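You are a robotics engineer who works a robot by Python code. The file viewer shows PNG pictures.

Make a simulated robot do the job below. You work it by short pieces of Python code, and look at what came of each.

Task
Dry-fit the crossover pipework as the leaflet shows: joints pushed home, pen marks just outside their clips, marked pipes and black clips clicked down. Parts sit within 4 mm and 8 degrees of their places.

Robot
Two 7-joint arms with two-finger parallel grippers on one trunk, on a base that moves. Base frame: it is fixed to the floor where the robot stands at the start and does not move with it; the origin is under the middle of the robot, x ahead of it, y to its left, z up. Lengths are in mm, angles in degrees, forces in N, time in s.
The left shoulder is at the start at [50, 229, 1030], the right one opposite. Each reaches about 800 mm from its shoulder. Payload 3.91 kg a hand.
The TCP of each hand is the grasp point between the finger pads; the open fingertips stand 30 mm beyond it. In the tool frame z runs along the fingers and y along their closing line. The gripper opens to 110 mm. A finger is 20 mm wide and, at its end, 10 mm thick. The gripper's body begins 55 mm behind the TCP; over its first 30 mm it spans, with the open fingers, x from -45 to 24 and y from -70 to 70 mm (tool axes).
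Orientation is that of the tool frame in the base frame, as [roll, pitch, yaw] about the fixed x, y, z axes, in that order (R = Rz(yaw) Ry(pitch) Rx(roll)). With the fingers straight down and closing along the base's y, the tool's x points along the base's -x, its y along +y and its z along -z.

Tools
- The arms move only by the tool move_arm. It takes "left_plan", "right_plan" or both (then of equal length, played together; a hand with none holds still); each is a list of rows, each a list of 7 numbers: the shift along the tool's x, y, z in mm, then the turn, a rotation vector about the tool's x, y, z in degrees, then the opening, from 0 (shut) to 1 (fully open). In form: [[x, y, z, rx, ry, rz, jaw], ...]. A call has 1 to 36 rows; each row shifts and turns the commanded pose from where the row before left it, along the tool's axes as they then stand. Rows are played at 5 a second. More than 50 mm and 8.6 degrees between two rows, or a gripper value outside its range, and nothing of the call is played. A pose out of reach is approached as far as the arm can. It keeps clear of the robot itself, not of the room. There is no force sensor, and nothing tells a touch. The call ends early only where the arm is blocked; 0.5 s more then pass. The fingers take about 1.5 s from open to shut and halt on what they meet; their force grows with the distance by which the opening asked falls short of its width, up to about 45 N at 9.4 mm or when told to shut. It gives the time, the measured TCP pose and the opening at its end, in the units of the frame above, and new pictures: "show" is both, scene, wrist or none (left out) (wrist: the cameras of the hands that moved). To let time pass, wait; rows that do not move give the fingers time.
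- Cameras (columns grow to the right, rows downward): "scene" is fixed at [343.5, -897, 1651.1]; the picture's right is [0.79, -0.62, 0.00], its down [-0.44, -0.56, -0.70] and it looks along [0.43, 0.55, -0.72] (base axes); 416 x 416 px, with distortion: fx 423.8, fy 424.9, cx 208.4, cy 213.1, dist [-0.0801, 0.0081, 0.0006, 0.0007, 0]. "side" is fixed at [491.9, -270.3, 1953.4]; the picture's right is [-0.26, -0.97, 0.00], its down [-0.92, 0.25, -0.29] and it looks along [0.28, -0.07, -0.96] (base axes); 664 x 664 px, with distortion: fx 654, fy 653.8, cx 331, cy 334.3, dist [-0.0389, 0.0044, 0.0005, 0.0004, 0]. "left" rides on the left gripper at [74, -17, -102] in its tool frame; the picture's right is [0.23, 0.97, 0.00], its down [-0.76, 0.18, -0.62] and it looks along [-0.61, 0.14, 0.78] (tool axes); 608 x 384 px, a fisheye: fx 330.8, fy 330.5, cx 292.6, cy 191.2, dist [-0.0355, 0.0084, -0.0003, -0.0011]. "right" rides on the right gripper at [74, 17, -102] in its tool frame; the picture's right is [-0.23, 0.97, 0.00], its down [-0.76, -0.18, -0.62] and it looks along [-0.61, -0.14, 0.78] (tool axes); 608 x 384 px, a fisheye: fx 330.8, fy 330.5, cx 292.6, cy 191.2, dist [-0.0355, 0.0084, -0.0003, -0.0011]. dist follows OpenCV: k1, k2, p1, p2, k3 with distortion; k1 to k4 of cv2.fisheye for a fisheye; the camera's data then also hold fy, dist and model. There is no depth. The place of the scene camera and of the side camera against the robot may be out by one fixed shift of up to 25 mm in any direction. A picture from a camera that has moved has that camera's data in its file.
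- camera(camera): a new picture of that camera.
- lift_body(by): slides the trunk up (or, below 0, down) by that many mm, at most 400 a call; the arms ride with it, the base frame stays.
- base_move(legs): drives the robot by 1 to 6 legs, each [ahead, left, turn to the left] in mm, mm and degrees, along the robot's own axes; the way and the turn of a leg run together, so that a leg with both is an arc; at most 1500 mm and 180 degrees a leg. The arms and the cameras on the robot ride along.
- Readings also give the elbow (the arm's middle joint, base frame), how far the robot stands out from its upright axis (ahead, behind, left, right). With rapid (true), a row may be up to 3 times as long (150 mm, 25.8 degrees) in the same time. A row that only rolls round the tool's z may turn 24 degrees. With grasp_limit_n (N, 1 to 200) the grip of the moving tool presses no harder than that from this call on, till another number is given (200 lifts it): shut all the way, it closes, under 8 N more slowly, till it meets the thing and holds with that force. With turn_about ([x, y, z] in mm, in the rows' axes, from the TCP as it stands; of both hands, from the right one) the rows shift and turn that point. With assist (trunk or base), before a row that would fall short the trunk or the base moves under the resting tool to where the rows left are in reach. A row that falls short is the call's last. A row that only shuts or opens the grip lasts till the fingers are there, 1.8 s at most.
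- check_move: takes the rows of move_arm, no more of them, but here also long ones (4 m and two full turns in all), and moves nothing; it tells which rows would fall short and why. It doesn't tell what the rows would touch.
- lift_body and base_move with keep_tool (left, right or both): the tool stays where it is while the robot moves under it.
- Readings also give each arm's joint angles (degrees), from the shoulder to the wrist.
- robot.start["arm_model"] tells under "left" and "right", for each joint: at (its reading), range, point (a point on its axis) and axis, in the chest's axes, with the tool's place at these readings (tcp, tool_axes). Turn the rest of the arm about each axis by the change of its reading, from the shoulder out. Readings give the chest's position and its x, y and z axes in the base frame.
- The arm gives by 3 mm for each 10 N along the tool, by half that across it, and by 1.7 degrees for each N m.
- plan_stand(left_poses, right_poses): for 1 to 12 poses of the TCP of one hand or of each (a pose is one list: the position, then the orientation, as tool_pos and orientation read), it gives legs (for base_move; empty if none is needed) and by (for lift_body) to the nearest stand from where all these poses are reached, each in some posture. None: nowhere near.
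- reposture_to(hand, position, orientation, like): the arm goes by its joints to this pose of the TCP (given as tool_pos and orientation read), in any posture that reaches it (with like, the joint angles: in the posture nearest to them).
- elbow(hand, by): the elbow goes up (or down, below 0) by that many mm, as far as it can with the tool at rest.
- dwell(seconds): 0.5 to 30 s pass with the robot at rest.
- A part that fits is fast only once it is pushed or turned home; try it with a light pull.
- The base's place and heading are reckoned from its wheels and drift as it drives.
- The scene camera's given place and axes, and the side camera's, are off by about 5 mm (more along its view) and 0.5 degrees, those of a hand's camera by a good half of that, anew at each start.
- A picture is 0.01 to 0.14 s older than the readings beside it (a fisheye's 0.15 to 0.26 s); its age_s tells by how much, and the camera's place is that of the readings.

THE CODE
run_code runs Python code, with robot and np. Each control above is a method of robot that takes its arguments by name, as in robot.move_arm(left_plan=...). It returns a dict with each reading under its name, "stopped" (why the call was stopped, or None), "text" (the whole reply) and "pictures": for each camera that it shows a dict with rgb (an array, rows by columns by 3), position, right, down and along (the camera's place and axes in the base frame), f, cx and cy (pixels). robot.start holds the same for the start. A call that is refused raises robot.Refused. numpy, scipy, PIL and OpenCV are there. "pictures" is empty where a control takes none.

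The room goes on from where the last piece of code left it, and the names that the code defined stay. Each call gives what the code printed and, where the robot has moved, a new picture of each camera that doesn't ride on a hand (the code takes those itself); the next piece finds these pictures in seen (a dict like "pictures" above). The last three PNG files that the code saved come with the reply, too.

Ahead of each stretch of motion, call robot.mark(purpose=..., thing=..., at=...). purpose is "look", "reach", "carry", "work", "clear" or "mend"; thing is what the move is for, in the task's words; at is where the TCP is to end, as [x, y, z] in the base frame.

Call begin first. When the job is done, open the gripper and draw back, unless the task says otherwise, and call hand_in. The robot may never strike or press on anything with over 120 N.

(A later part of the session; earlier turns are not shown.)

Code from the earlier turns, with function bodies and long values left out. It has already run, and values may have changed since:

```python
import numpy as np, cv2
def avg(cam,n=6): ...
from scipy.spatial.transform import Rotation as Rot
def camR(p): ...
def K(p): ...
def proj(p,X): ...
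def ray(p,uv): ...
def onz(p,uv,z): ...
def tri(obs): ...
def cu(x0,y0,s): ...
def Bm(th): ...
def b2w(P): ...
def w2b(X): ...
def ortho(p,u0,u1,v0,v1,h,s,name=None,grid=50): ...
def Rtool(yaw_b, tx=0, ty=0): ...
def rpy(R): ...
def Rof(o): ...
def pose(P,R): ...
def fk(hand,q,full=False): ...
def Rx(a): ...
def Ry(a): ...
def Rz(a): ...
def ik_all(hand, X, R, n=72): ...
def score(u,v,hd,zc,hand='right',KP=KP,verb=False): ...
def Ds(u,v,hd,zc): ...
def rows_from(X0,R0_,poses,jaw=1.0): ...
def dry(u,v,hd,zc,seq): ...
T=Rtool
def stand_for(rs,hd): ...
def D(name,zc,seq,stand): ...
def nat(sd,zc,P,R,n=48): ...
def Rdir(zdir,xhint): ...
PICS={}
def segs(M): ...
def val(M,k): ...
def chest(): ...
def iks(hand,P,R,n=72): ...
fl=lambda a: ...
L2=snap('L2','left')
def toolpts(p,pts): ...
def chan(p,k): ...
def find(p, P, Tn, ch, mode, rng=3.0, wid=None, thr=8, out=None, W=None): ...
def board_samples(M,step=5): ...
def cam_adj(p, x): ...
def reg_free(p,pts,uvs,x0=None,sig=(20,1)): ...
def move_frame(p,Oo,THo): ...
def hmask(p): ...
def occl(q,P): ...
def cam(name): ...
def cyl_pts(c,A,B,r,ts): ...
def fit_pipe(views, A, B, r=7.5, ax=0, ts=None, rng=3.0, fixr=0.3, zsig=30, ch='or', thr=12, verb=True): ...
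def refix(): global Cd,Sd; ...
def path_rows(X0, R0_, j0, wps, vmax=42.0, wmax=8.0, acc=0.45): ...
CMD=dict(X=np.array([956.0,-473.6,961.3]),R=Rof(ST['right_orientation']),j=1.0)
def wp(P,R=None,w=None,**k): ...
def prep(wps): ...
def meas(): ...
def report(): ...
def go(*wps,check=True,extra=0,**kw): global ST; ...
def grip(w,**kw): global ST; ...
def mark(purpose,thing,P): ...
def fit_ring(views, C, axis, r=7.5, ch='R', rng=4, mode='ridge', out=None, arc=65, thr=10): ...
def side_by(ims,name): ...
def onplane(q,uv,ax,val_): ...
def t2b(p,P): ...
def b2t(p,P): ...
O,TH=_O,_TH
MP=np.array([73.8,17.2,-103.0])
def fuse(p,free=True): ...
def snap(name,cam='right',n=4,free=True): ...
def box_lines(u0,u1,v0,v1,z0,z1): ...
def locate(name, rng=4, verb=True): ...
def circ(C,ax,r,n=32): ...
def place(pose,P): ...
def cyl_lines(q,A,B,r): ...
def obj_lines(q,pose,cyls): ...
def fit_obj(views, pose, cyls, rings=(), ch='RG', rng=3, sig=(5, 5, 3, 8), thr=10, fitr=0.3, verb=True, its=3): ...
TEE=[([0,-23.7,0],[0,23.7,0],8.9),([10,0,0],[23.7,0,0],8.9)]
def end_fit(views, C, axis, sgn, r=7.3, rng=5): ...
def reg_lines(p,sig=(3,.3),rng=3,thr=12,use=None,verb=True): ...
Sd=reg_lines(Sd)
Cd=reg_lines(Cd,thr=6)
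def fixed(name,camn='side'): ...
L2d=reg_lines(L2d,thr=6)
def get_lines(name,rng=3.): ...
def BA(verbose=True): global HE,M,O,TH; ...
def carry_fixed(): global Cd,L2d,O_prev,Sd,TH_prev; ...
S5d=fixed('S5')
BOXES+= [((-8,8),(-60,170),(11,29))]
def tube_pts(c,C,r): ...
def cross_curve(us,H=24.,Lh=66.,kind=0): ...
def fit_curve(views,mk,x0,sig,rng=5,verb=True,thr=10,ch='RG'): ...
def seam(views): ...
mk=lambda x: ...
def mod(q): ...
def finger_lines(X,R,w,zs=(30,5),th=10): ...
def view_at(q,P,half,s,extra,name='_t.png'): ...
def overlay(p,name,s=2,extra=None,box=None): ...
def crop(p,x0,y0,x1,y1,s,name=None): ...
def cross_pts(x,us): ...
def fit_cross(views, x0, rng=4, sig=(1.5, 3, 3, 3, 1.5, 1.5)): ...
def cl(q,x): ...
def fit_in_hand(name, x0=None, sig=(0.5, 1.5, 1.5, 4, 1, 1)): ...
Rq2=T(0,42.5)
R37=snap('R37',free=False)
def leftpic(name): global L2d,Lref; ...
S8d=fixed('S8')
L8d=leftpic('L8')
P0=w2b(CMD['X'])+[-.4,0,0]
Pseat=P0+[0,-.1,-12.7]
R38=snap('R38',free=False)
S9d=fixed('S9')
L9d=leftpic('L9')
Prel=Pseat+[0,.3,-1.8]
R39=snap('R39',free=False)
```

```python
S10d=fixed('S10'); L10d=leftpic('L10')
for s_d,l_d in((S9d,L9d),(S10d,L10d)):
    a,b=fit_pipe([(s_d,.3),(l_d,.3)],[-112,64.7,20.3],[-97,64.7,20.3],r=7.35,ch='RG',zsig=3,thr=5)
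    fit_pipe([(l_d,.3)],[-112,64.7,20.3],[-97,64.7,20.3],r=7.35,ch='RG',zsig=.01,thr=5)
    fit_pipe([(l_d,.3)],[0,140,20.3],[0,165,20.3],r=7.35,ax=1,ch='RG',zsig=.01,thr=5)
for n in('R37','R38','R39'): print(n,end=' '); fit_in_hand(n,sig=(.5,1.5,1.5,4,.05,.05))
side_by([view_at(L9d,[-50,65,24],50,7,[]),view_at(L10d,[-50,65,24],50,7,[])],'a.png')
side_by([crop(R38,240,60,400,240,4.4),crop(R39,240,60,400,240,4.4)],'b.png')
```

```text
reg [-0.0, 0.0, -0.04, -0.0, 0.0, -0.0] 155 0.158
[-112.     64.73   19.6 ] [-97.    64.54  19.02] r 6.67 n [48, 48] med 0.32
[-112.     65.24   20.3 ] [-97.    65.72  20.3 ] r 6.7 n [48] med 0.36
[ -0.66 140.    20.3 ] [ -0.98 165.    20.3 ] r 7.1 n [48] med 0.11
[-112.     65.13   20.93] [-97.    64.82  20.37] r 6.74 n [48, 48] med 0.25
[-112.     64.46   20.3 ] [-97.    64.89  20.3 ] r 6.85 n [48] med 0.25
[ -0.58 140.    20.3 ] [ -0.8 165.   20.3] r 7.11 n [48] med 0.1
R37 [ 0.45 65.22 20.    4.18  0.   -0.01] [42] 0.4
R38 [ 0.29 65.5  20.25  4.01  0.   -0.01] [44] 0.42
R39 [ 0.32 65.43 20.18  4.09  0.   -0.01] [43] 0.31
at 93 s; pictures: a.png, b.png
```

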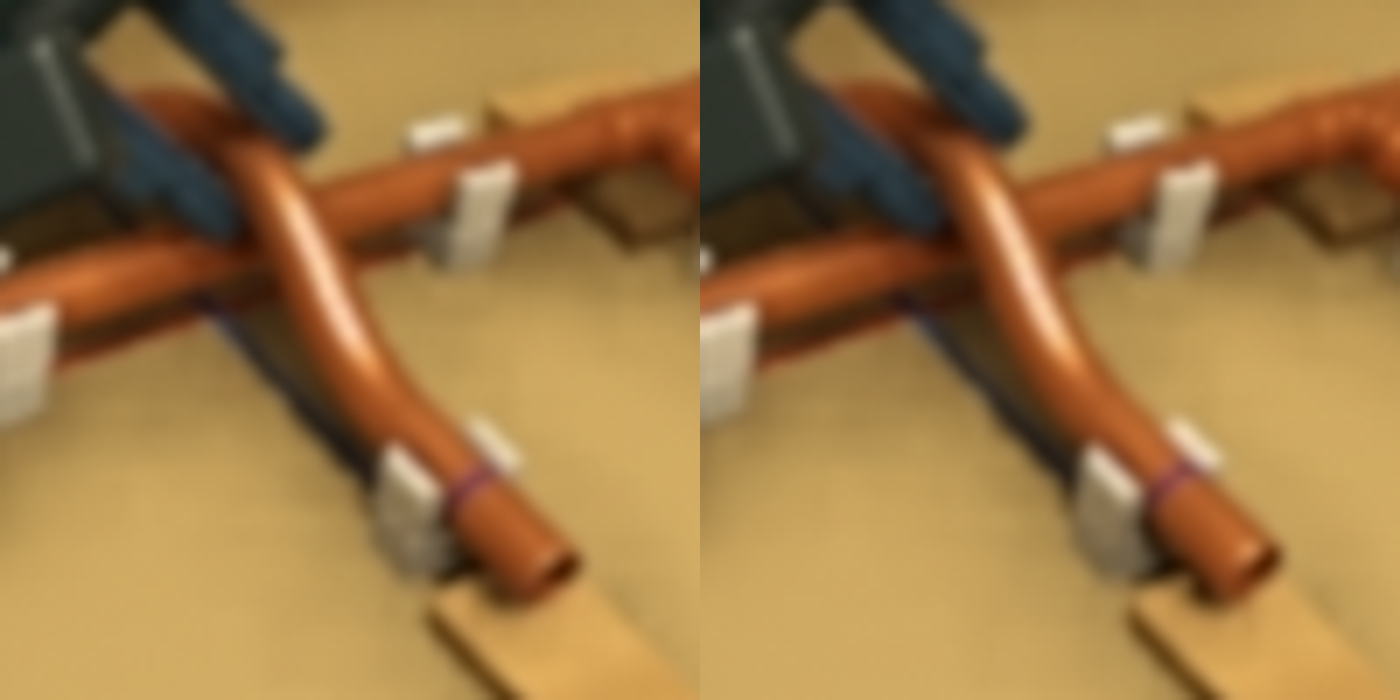

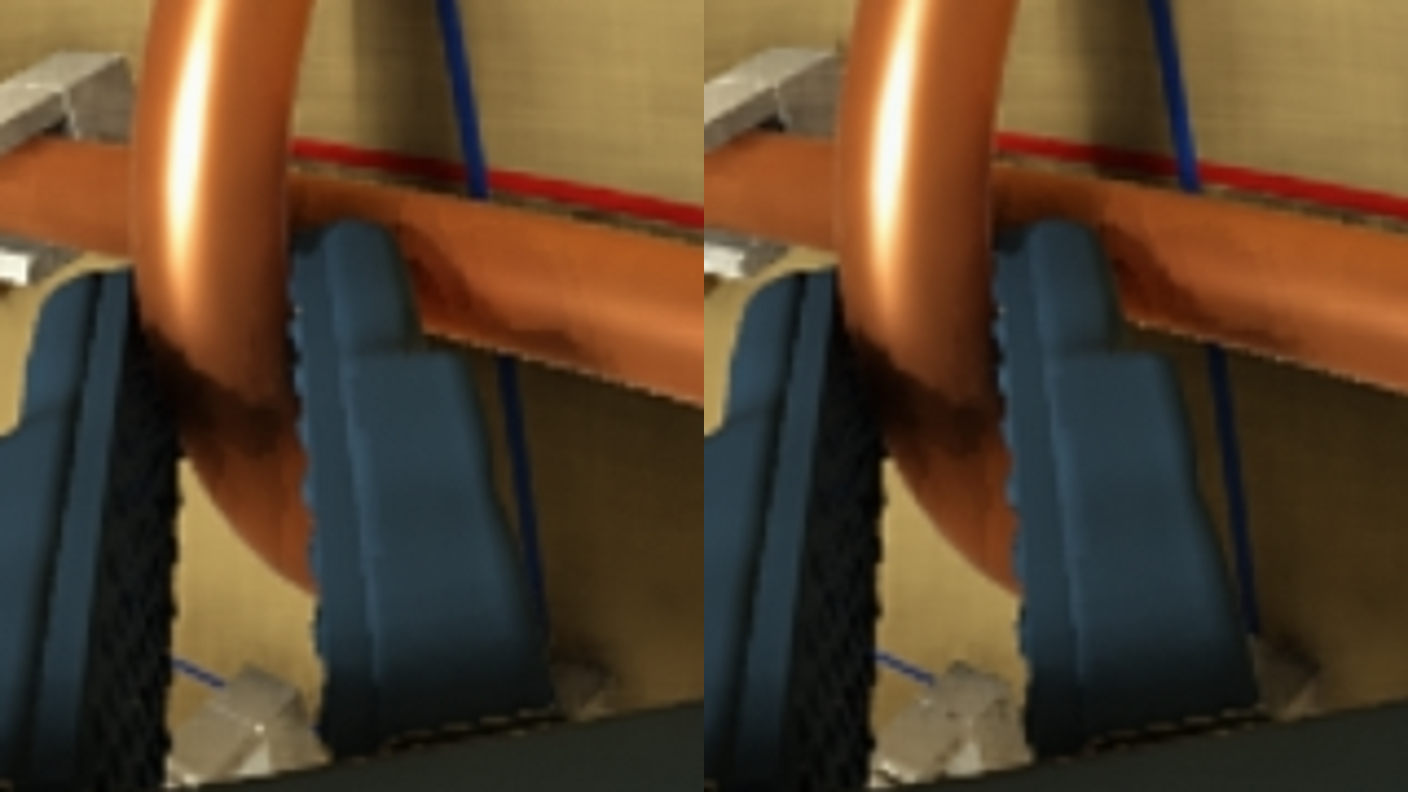

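```python
for l_d in(L9d,L10d):
    fit_pipe([(S5d,.3),(l_d,.3)],[-112,-64.7,20.3],[-97,-64.7,20.3],r=7.35,ch='RG',zsig=3,thr=5)
    fit_pipe([(l_d,.3)],[-112,-64.7,20.3],[-97,-64.7,20.3],r=7.35,ch='RG',zsig=.01,thr=5)
    print('mark',-92+fit_ring([S5d,l_d],[-92,-64.7,20.3],[1,0,0],thr=4),-92+fit_ring([l_d],[-92,64.7,20.3],[1,0,0],thr=4))
# heights in the hand pictures: hot main and hot branch from the leaning view together with a view from above
for n in('R37','R38'):
    q=cam(n); fit_pipe([(q,.3)],[0,90,20.3],[0,110,20.3],r=7.35,ax=1,ch='RG',zsig=.01,thr=5); fit_pipe([(q,.3)],[-72,-64.7,20.3],[-54,-64.7,20.3],r=7.35,ch='RG',zsig=.01,thr=5)
q=cam('R38'); xc=fit_cross([(q,.3,np.linspace(-60,25,40)),(S9d,.3,np.linspace(-110,-20,30)),(L9d,.4,np.linspace(-110,-10,30))],[-.4,64.7,19.5,0,0,0],sig=(.3,.3,3,5,1,.2))
ap=w2b(R38['Xt']+R38['Rt']@[0,-.4,24.5]); print('apex',ap,'lower finger corner',w2b(R38['Xt']+R38['Rt']@[0,17.6,30]))
```

```text
[-112.    -65.19   19.99] [-97.   -65.31  19.64] r 6.62 n [48, 48] med 0.23
[-112.    -64.94   20.3 ] [-97.  -64.3  20.3] r 6.64 n [48] med 0.13
mark [-92.3 -93.1] [-93.1]
[-112.    -65.19   20.09] [-97.   -65.3   19.68] r 6.6 n [48, 48] med 0.2
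[-112.    -65.09   20.3 ] [-97.   -64.31  20.3 ] r 6.61 n [48] med 0.14
mark [-92.3 -93.3] [-92.]
[ 0.36 90.   20.3 ] [  0.2 110.   20.3] r 6.99 n [48] med 0.15
[-72.   -64.27  20.3 ] [-54.   -64.39  20.3 ] r 7.11 n [44] med 0.15
[-0.1 90.  20.3] [ -0.11 110.    20.3 ] r 7.24 n [48] med 0.18
[-72.   -64.39  20.3 ] [-54.   -64.48  20.3 ] r 7.09 n [48] med 0.21
[ 0.13 64.71 20.11  0.49 -0.49 -0.03] [39, 60, 52] 0.71
apex [ 0.3 64.7 44.2] lower finger corner [ 0.2 74.2 28. ]
at 93 s; pictures: none, as the robot has not moved
```

```python
go(wp(Prel,T(0,42),v=5,b=1),wp(Prel+[0,-2.5,-8],v=4),extra=3)
R40=snap('R40',free=False); locate('R40')
go(wp(Prel+[0,.7,2.6],v=5),extra=2)
R41=snap('R41',free=False); locate('R41')
```

```text
t 94.4 tcp [ 1.  80.3 62.5] err [0.3 1.8 7. ] rot [-0.5, 0.2, 0.31] w 14.3 q [  70   -1 -106   43   82 -107   83] chest 1271.4 
true tcp [ 0.8 81.7 61.8] - cmd [0.1 3.2 6.3] rot [-0.5, 0.34, 0.31] n 59 med 0.09
t 95.5 tcp [ 0.1 79.2 65.5] err [-0.6 -2.5 -0.6] rot [-0.2, 0.1, 0.21] w 14.4 q [  70    0 -106   45   82 -108   85] chest 1269.9 
true tcp [ 0.5 81.4 64.3] - cmd [-0.2 -0.3 -1.8] rot [-0.09, 0.28, 0.32] n 58 med 0.06
at 96 s; pictures: scene, side
```

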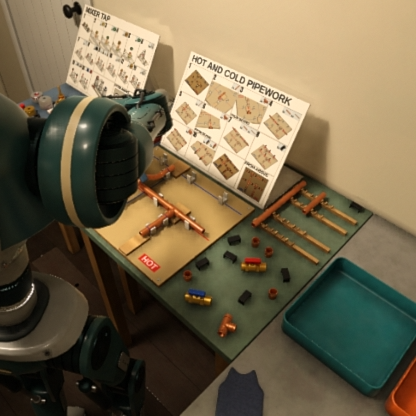

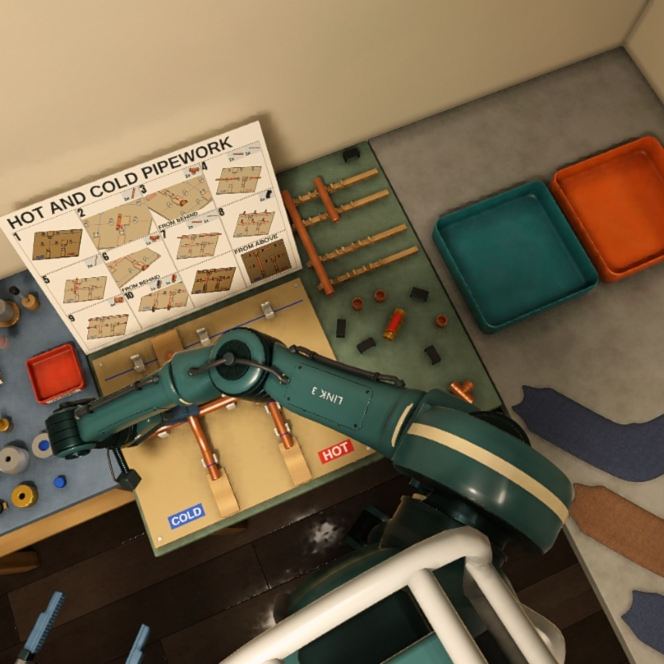

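```python
OFF=np.array([-.5,.3,-1.5])   # true minus commanded, in free air
mark('mend','crossover pipe',[0,64.7,67])
Rn=CMD['R']; zq=(Bm(TH).T@Rn)[:,2]; P0=w2b(CMD['X'])
go(wp(P0+[0,-.2,-1.0],w=18,v=4),extra=1)
P0=w2b(CMD['X'])
def tipwp(tip,R,w=None,**k): return wp(np.array(tip,float)-30*(Bm(TH).T@R)[:,2],R,w,**k)
go(wp(P0-16*zq,b=5,v=8),tipwp([0,69,66],T(0,25),24,b=3),tipwp([0,64.4,63],T(0),24),extra=2)
R42=snap('R42'); locate('R42'); crop(R42,100,0,500,260,3.4,'a.png')
S11d=fixed('S11'); L11d=leftpic('L11'); q=cam('R42')
xc=fit_cross([(q,.3,np.linspace(-60,45,40)),(S11d,.3,np.linspace(-110,-20,30)),(L11d,.4,np.linspace(-110,60,45))],[-.4,64.7,20,0,0,0],sig=(.3,.3,2,8,1,.2))
crop(L11d,150,40,380,190,6,'b.png')
```

```text
t 96.0 tcp [-1.4 79.3 64.1] err [-2.1 -2.2 -1. ] rot [-0.2, 0.1, 0.21] w 18.4 q [  70   -1 -106   45   82 -107   84] chest 1270.0 
t 98.3 tcp [-0.9 61.3 93.5] err [-0.9 -3.1  0.5] rot [0.3, 0.0, 0.11] w 24.4 q [ 73  34 -96  96  74 -76 100] chest 1267.8 
true tcp [-0.4 63.  93. ] - cmd [-0.4 -1.4 -0. ] rot [0.19, -0.03, 0.13] n 37 med 0.04
reg [0.23, 0.02, 0.0, 0.0, -0.02, -0.0] 148 0.153
[-1.12 65.   20.53  0.02  0.08 -0.24] [58, 60, 77] 0.55
at 98 s; pictures: scene, side, a.png, b.png
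```

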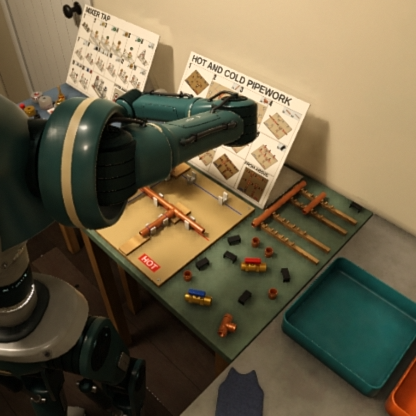

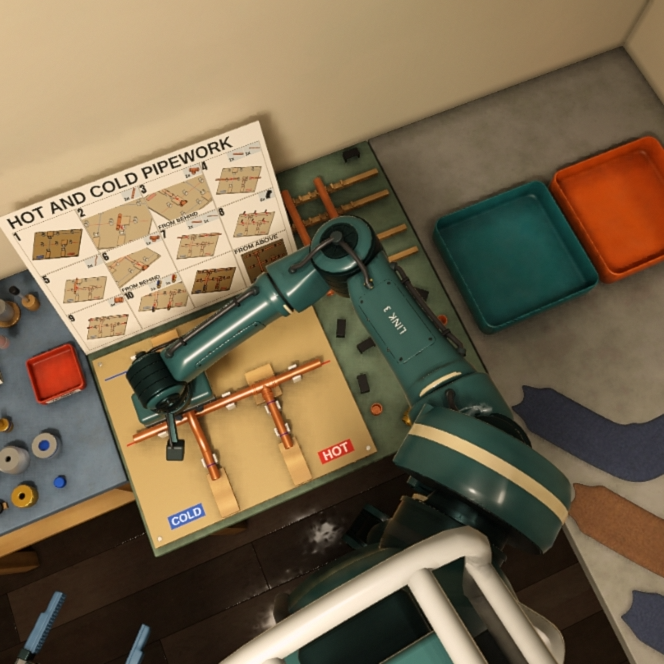

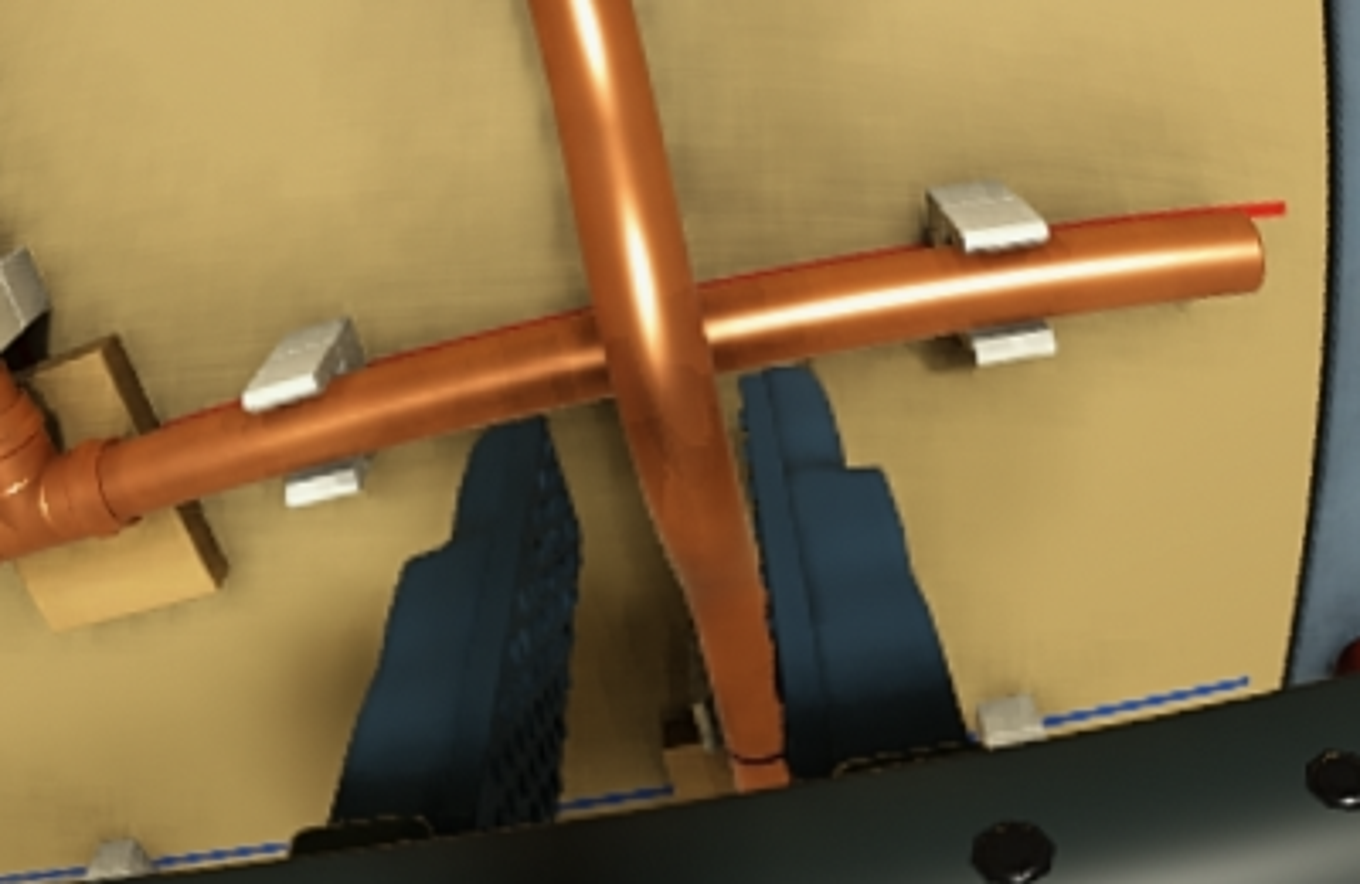

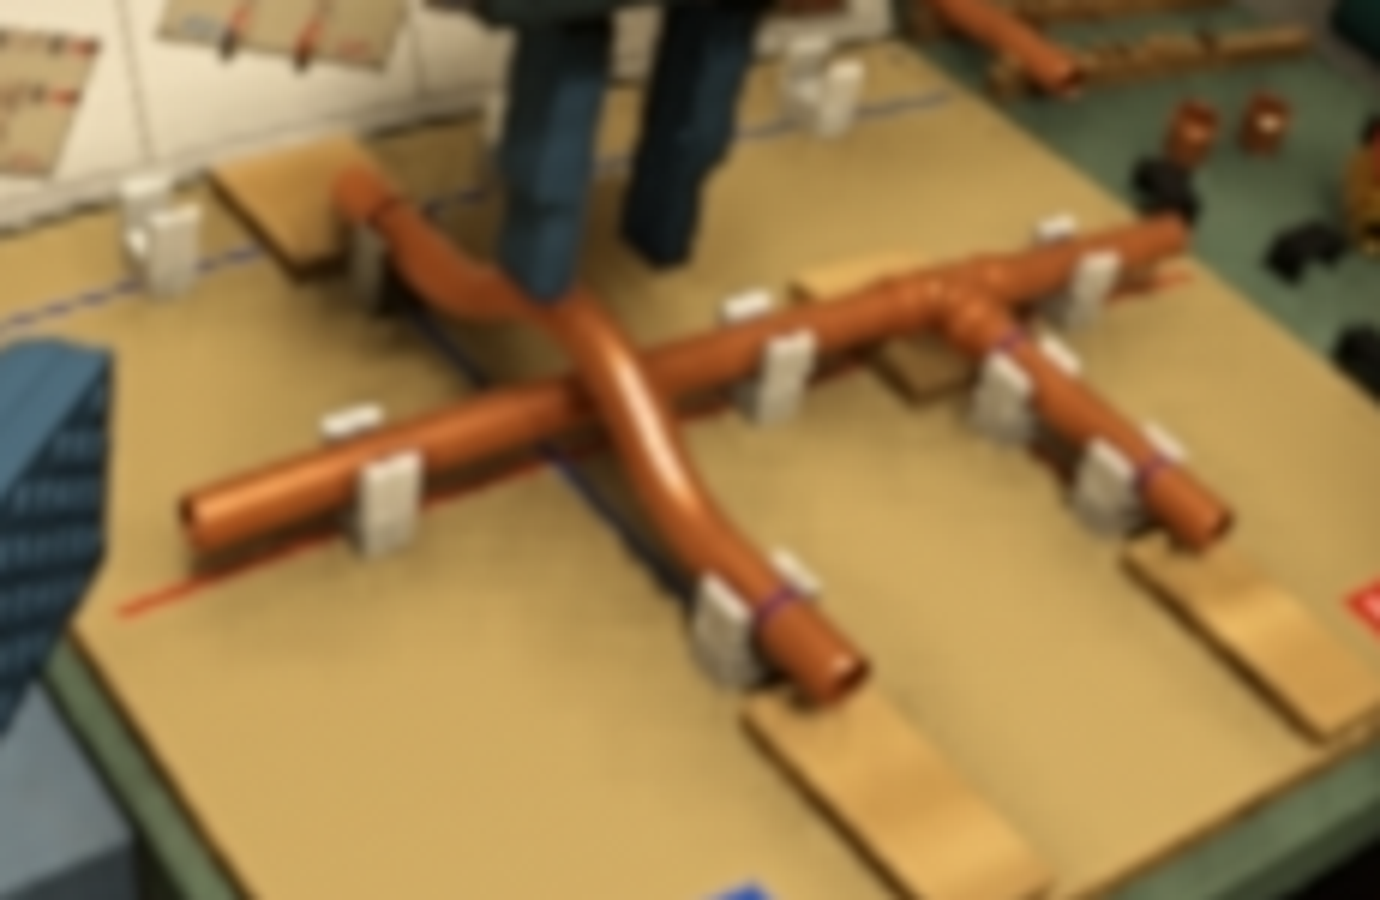

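```python
def rebase(name,k=1.,rot=0.):
    p=PICS[name]; CMD['X']=CMD['X']+k*(p['Xt']-p['Xc'])
    if rot: CMD['R']=Rot.from_rotvec(rot*Rot.from_matrix(p['Rt']@p['Rc'].T).as_rotvec()).as_matrix()@CMD['R']
rebase('R42',.9,.5)
q=dict(cam('R42')); q.pop('mask',None)
for z in(20,20.5,21): print(z,'near',-92+fit_ring([S11d,L11d],[-92,64.7,z],[1,0,0],thr=4),'far',91.4+fit_ring([q,L11d],[91.4,64.7,z],[1,0,0],thr=3,arc=45))
go(wp([-.5,64.8,65],T(0),v=10))
grip(0)
R43=snap('R43',free=False); locate('R43')
```

```text
20 near [-91.6 -93. ] far [92.7 91.2]
20.5 near [-91.6 -93.2] far [92.3 90.7]
21 near [-91.7 -93.4] far [91.8 90.3]
t 99.5 tcp [-0.9 63.8 64.6] err [-0.4 -1.  -0.4] rot [0.2, 0.1, 0.11] w 24.4 q [ 70  32 -97  92  72 -74  99] chest 1267.8 
t 100.3 tcp [-0.6 63.  64.5] err [-0.1 -1.8 -0.5] rot [0.2, 0.1, 0.11] w 13.9 q [ 70  32 -97  93  72 -74  99] chest 1267.7 
true tcp [ 0.4 65.2 64.4] - cmd [ 0.9  0.4 -0.6] rot [-0.13, 0.19, 0.25] n 36 med 0.08
at 100 s; pictures: scene, side
```

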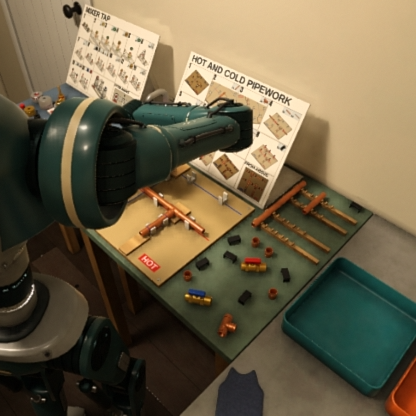

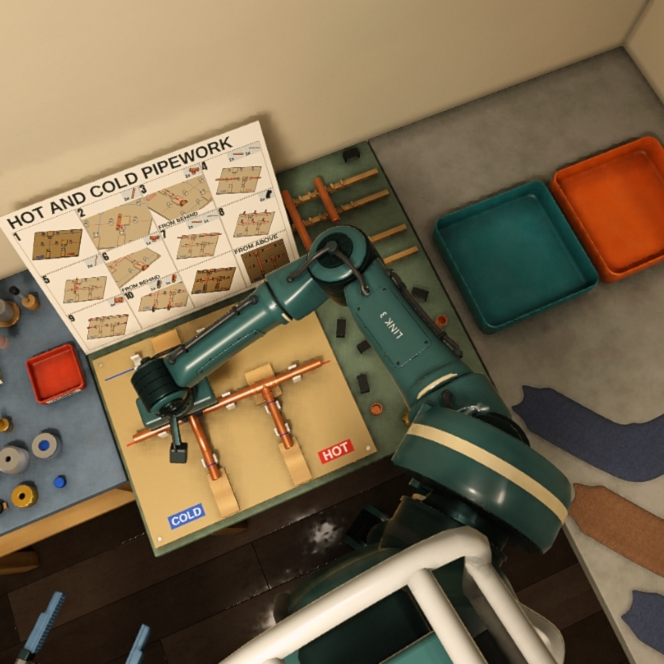

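```python
mark('work','crossover pipe',[-1,64.7,63.5])
go(wp([-1.2,64.7,64.5],v=4,b=.3),wp([-1.2,64.7,55.5],v=4),extra=2)
R44=snap('R44',free=False); z1=locate('R44')
go(wp([-1.2,64.7,z1[2]+3.2],v=5),extra=2)
R45=snap('R45',free=False); locate('R45')
S12d=fixed('S12'); print('near mark',-92+fit_ring([S12d],[-92,64.7,20],[1,0,0],thr=4))
```

```text
t 101.6 tcp [-1.3 63.8 63.3] err [-0.1 -0.9  7.8] rot [0.1, -0.1, 0.01] w 13.9 q [ 70  32 -98  92  72 -73  99] chest 1270.9 
true tcp [-0.3 65.5 63. ] - cmd [0.9 0.8 7.5] rot [-0.1, -0.19, 0.07] n 36 med 0.06
t 102.7 tcp [-1.3 63.7 63.3] err [-0.1 -1.  -2.9] rot [0.1, -0.1, 0.01] w 13.9 q [ 70  32 -97  92  72 -73  99] chest 1270.7 
true tcp [-0.4 65.4 63. ] - cmd [ 0.8  0.7 -3.2] rot [0.01, -0.22, 0.07] n 36 med 0.05
near mark [-91.6]
at 103 s; pictures: scene, side
```

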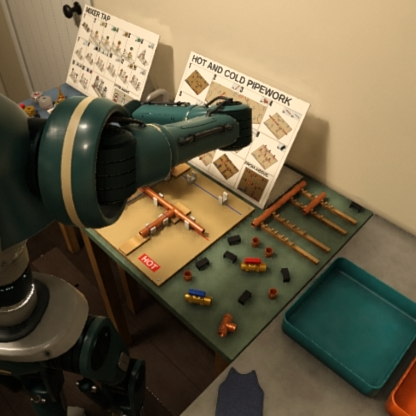

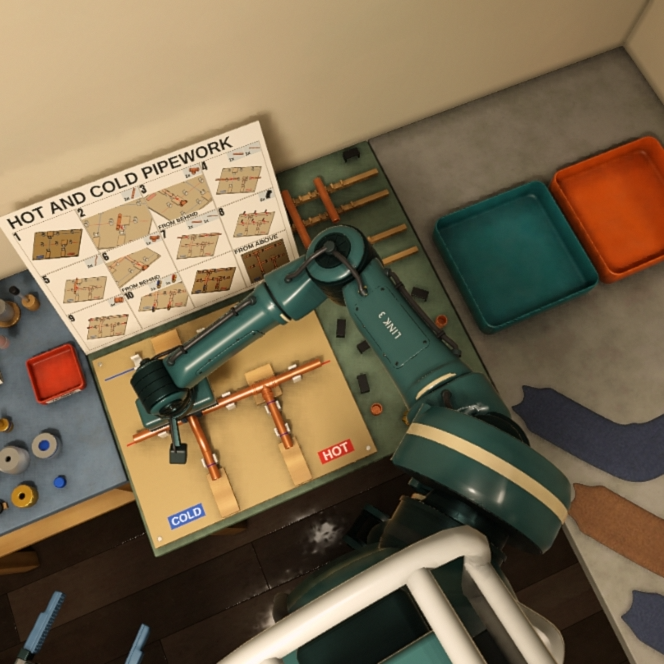

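```python
BOXES+= [((-116,116),(57,73),(11,29)),((-55,55),(57,73),(29,53))]
TEEs=[([0,-22,0],[0,-11,0],8.9),([0,11,0],[0,22,0],8.9),([12,0,0],[22,0,0],8.9)]; TEEr=[([0,23.7,0],[0,1,0],8.7),([0,-23.7,0],[0,-1,0],8.7),([23.7,0,0],[1,0,0],8.7)]
t2=fit_obj([(cam('R10'),.3),(Sd,.5),(Cd,.5)],[-143,-374,-2.3,-71.5],TEEs,TEEr,rng=5,sig=(5,5,.5,8))
t2=fit_obj([(cam('R10'),.3),(Sd,.5),(Cd,.5)],t2,TEEs,TEEr,rng=3,sig=(5,5,.5,8))
CMD['X']=CMD['X']+Bm(TH)@[.3,.3,0]
mark('clear','crossover pipe',[-1,64.7,110])
go(wp([-.8,65,63.3],w=24,v=6),extra=1)
mark('reach','second tee',[t2[0],t2[1],20])
go(wp([-.8,65,105],w=30,b=30,v=25),wp([-40,-230,92],T(65),50,b=60),wp([t2[0]+10,t2[1]+4,72],T(t2[3]+180),60,b=6),wp([t2[0],t2[1],62]),extra=2)
R46=snap('R46'); locate('R46')
crop(R46,0,0,608,260,2.4,'a.png')
```

```text
[-144.59 -377.56   -2.35  -67.86    0.01] n [60, 67, 67] med 0.61
[-144.63 -377.59   -2.37  -67.83    0.01] n [61, 67, 67] med 0.6
t 103.5 tcp [-0.6 64.8 62.7] err [ 0.2 -0.2 -0.6] rot [-0.3, 0.3, 0.01] w 24.1 q [ 70  32 -97  92  72 -73  99] chest 1270.9 
t 107.6 tcp [-144.  -379.2   61.2] err [ 0.7 -1.6 -0.8] rot [0.19, 0.08, 0.14] w 58.8 q [  54  116 -125  137   37  -37  -34] chest 1270.4 
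true tcp [-147.5 -379.    61.4] - cmd [-2.9 -1.4 -0.6] rot [0.16, -0.17, -0.08] n 44 med 0.1
at 108 s; pictures: scene, side, a.png
```

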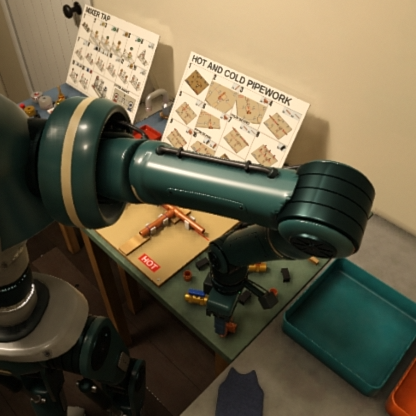

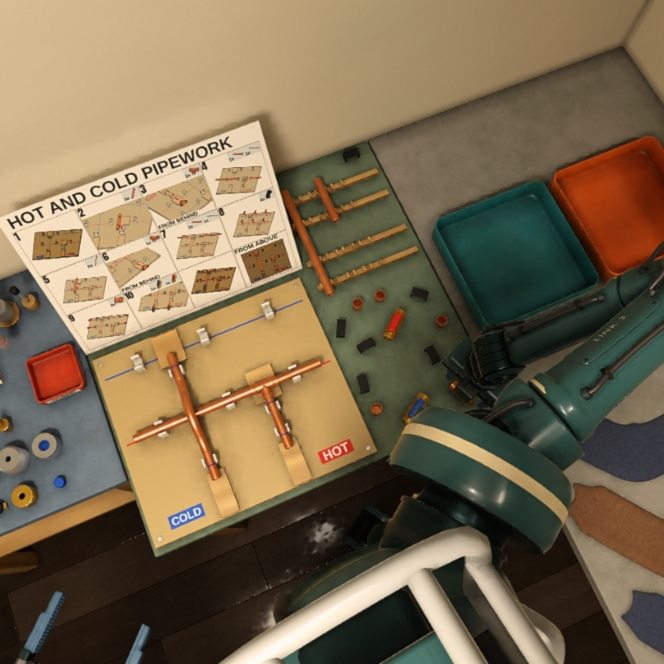

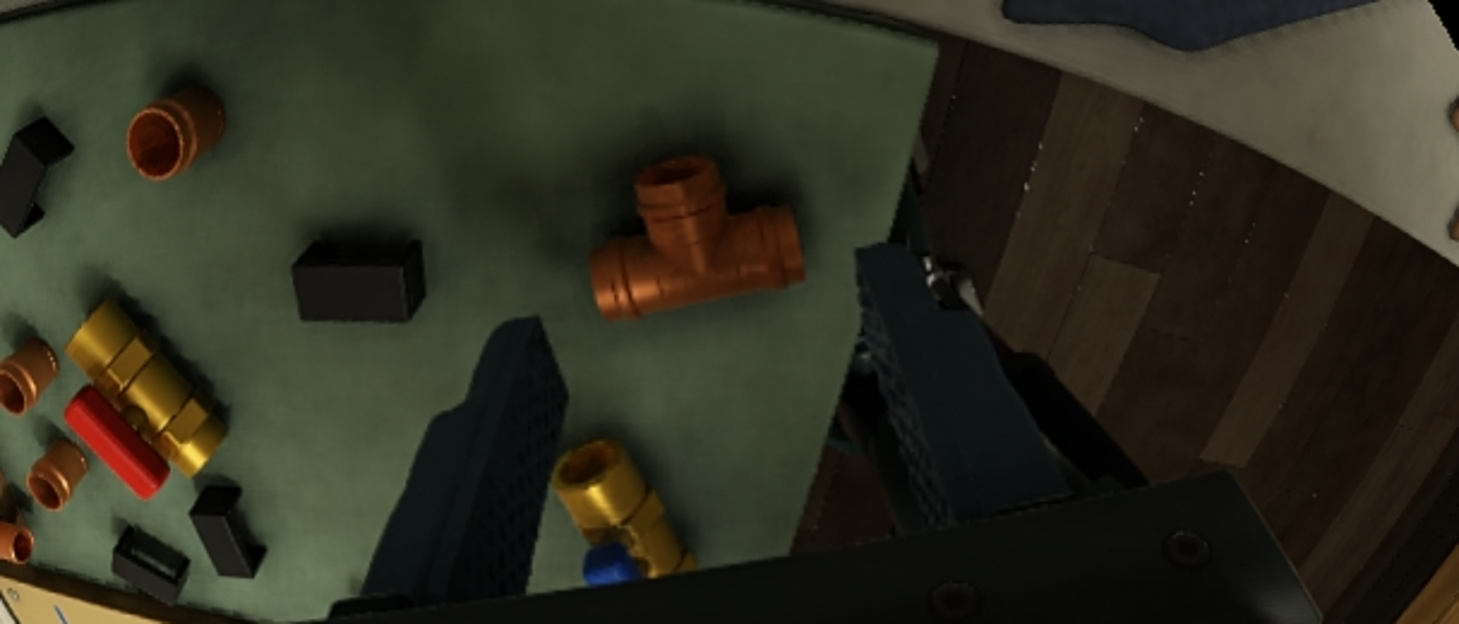

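```python
R46['e']=np.zeros(6); q=cam('R46'); t2h=fit_obj([(q,.3)],t2,TEEs,TEEr,rng=7,sig=(5,5,.3,8)); t2h=fit_obj([(q,.3)],t2h,TEEs,TEEr,rng=3,sig=(5,5,.3,8))
d=(R46['Xc']-R46['X'])@Bm(TH); print(d, (np.mean([R46['Xm'],R46['pos0']-R46['R']@MP],0)-R46['Xc'])@Bm(TH))
view_at(q,t2h[:3],60,8,obj_lines(q,t2h,TEE)).save('a.png')
assert np.abs(t2h-t2).max()<4
go(wp([t2h[0]+d[0],t2h[1]+d[1],20.8],T(t2h[3]+180),58,v=14))
grip(0)
R47=snap('R47'); R47['e']=np.zeros(6); q=cam('R47'); tt=fit_obj([(q,.3)],t2h,TEEs[:2]+[([13,0,0],[22,0,0],8.9)],TEEr[2:],rng=3,sig=(5,5,.3,8)); print(b2t(R47,tt[:3]))
view_at(q,tt[:3],75,7,obj_lines(q,tt,TEE)).save('b.png')
```

```text
[-144.2  -373.68   -6.07  -67.71    0.27] n [60] med 0.55
[-144.21 -373.61   -6.23  -67.72    0.29] n [60] med 0.49
[0.  0.4 0.2] [-0.  -1.4 -0.7]
t 108.8 tcp [-144.2 -374.4   20.4] err [ 0.  -1.2 -0.4] rot [0.19, 0.08, -0.07] w 58.8 q [  51  104 -128  131   25  -34  -17] chest 1271.1 
t 109.8 tcp [-144.5 -374.7   20.4] err [-0.3 -1.5 -0.4] rot [-0.2, -0.3, -0.07] w 45.8 q [  51  104 -128  131   24  -34  -17] chest 1271.1 
[-143.64 -373.78   -6.4   -67.95    0.4 ] n [28] med 0.61
[ 0.2 -0.5 27.2]
at 110 s; pictures: scene, side, a.png, b.png
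```

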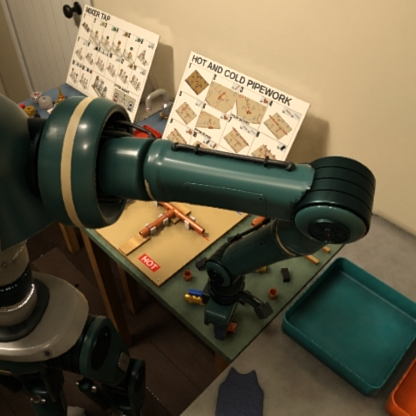

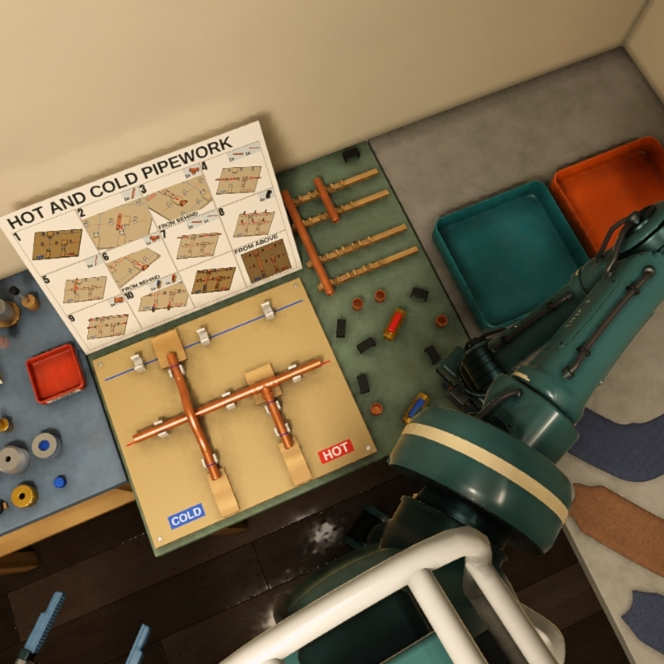

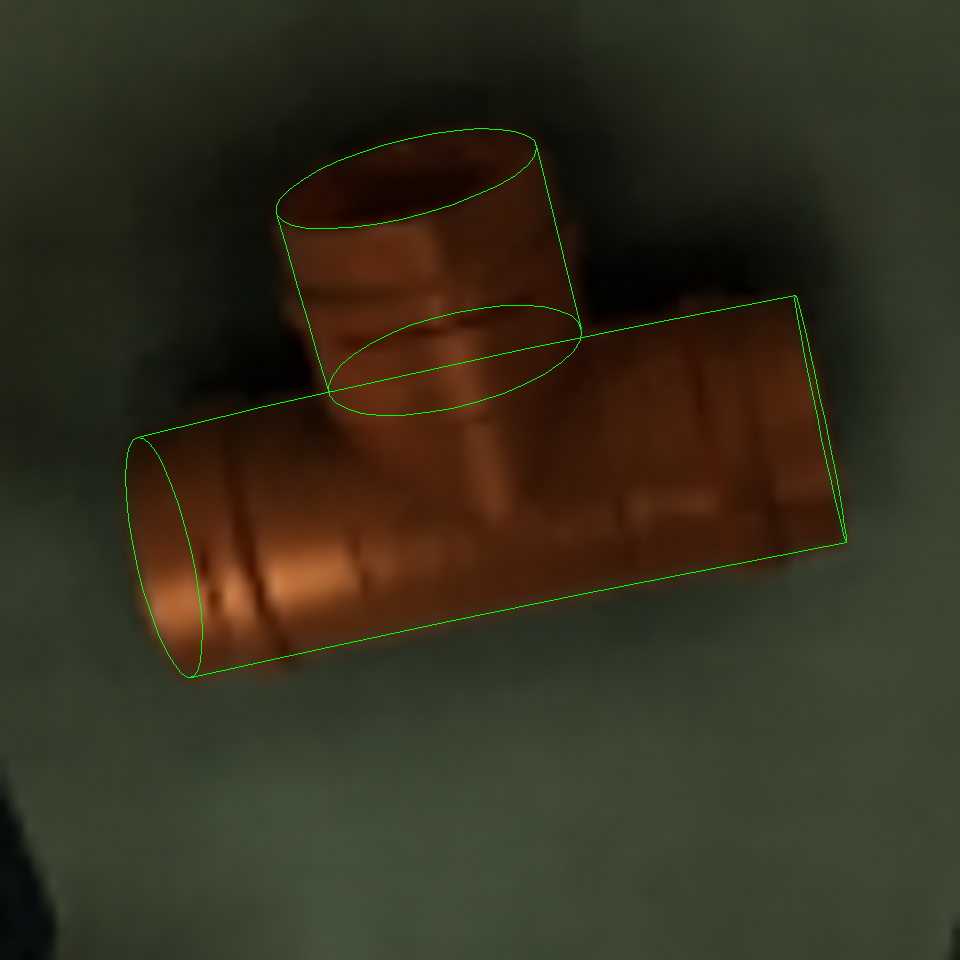

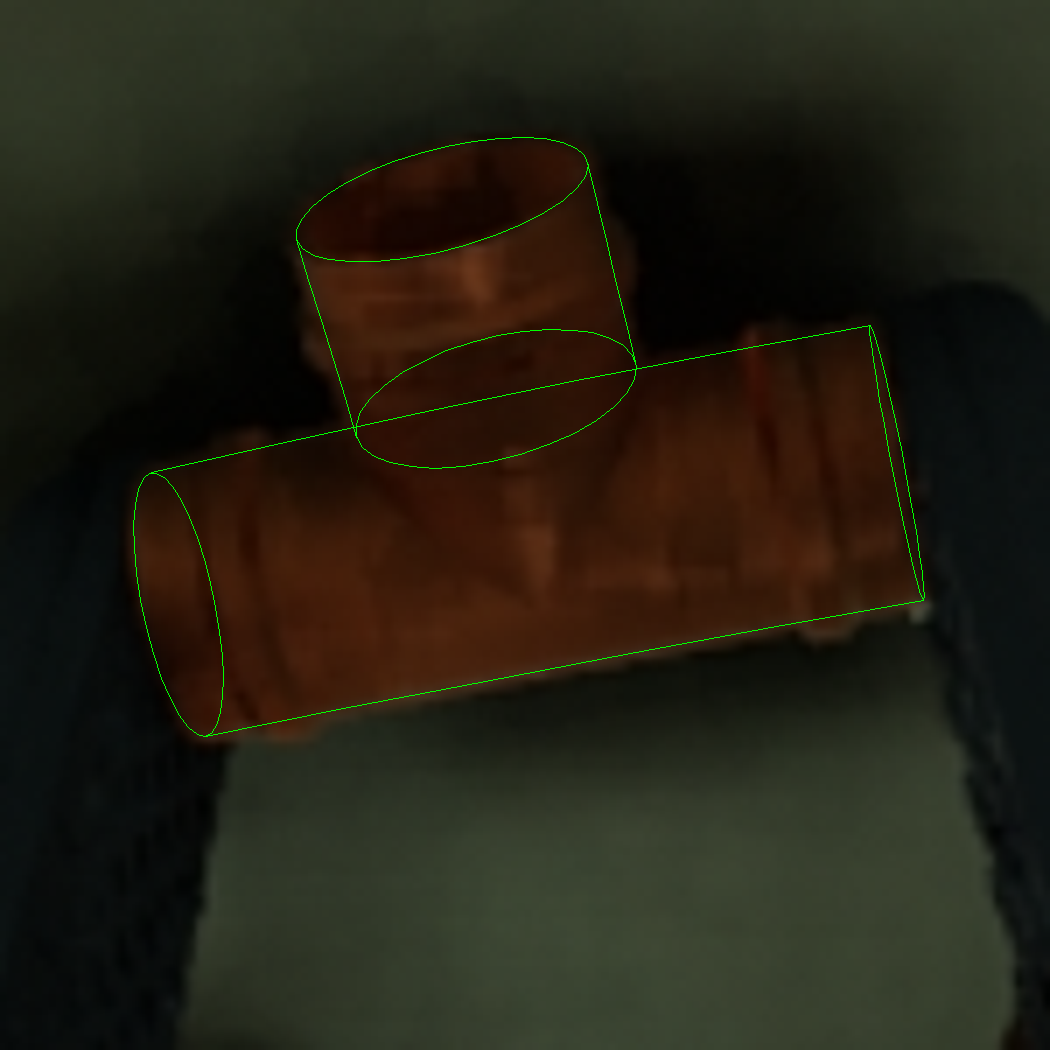

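```python
TEE=[([0,-23.3,0],[0,23.3,0],8.9),([10,0,0],[23.3,0,0],8.9)]; TEEr=[([0,23.3,0],[0,1,0],8.7),([0,-23.3,0],[0,-1,0],8.7),([23.3,0,0],[1,0,0],8.7)]
tt=fit_obj([(q,.3)],[-144.7,-376,-2.4,-67.8],TEEs[:2]+[([13,0,0],[22,0,0],8.9)],TEEr[2:],rng=4,sig=(5,5,.0001,8)); tin2=b2t(R47,tt[:3]); print(tin2)
mark('carry','second tee',[147,64.7,43])
P0=w2b(CMD['X'])
go(wp([P0[0]+4,P0[1],78],b=22,v=22),wp([10,-200,105],T(60),b=60),wp([147.5,64.7,100],T(0),b=15),wp([147.5,64.7,56],v=14),extra=2)
R48=snap('R48'); locate('R48'); crop(R48,0,0,608,260,2.4,'a.png')
```

```text
[-143.41 -375.83   -2.4   -67.76    0.02] n [28] med 1.04
[ 2.2  0.  23.2]
t 114.8 tcp [146.6  65.2  55.1] err [-0.9  0.5 -0.9] rot [-0.2, 0.1, 0.41] w 45.8 q [ 67  26 -86  56  76 -74  66] chest 1270.8 
true tcp [147.2  63.9  55.8] - cmd [-0.3 -0.8 -0.2] rot [0.14, -0.42, 0.18] n 86 med 0.04
at 115 s; pictures: scene, side, a.png
```

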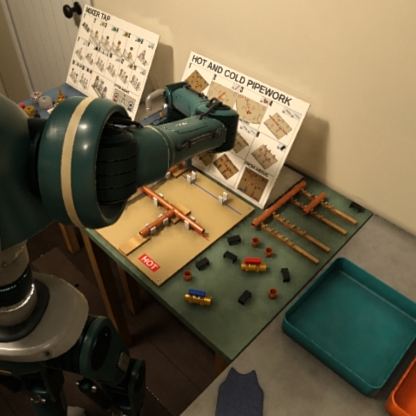

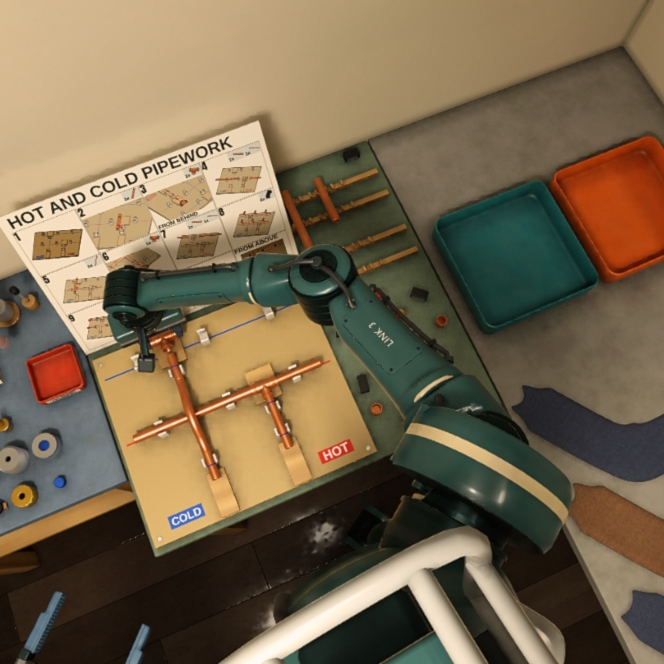

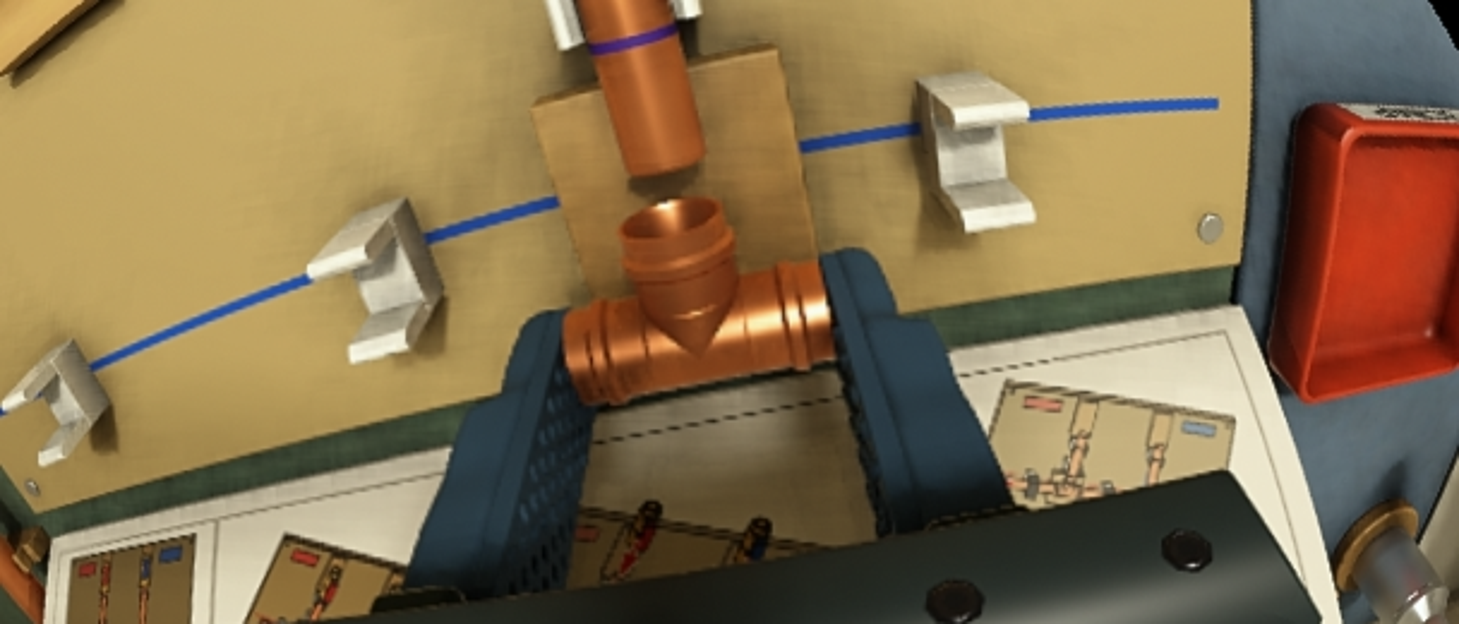

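```python
q=cam('R48'); a,b=fit_pipe([(q,.3)],[95,64.7,19.9],[112,64.7,19.9],r=7.35,ch='RG',zsig=.001); print('end',114.5+end_fit([q],[114.5,b[1],19.9],[1,0,0],1),'mark',91.5+fit_ring([q],[91.5,a[1],19.9],[1,0,0]))
rebase('R48',.9,.5)
go(wp([146.5,b[1],42.7],T(0),v=7),extra=2)
R49=snap('R49',free=False); locate('R49'); q=cam('R49')
tp=w2b(R49['Xt']+R49['Rt']@tin2); print(tp)
tf=fit_obj([(q,.3)],np.r_[tp,180],TEEs[:2]+[([13,0,0],[22,0,0],8.9)],[],rng=3,sig=(5,5,.0001,8))
a,b=fit_pipe([(q,.3)],[95,64.7,19.9],[112,64.7,19.9],r=7.35,ch='RG',zsig=.001)
overlay(q,'a.png',6,obj_lines(q,tf,TEE)+cyl_lines(q,[92,64.7,19.9],[114.5,64.7,19.9],7.5),(200,10,400,190))
```

```text
[95.  64.6 19.9] [112.    64.58  19.9 ] r 7.28 n [48] med 0.41
end [115.4] mark [91.6]
t 115.9 tcp [146.3  64.4  43.3] err [-0.2 -0.2  0.6] rot [-0.2, 0.2, 0.41] w 45.8 q [ 67  25 -87  54  77 -72  66] chest 1270.5 
true tcp [145.9  64.2  44.4] - cmd [-0.6 -0.3  1.7] rot [-0.18, 0.13, 0.18] n 84 med 0.03
[143.6  64.2  21.1]
[143.46  64.34  21.13 180.19   0.24] n [33] med 1.27
[95.   64.22 19.9 ] [112.    64.23  19.9 ] r 7.33 n [48] med 0.37
at 116 s; pictures: scene, side, a.png
```

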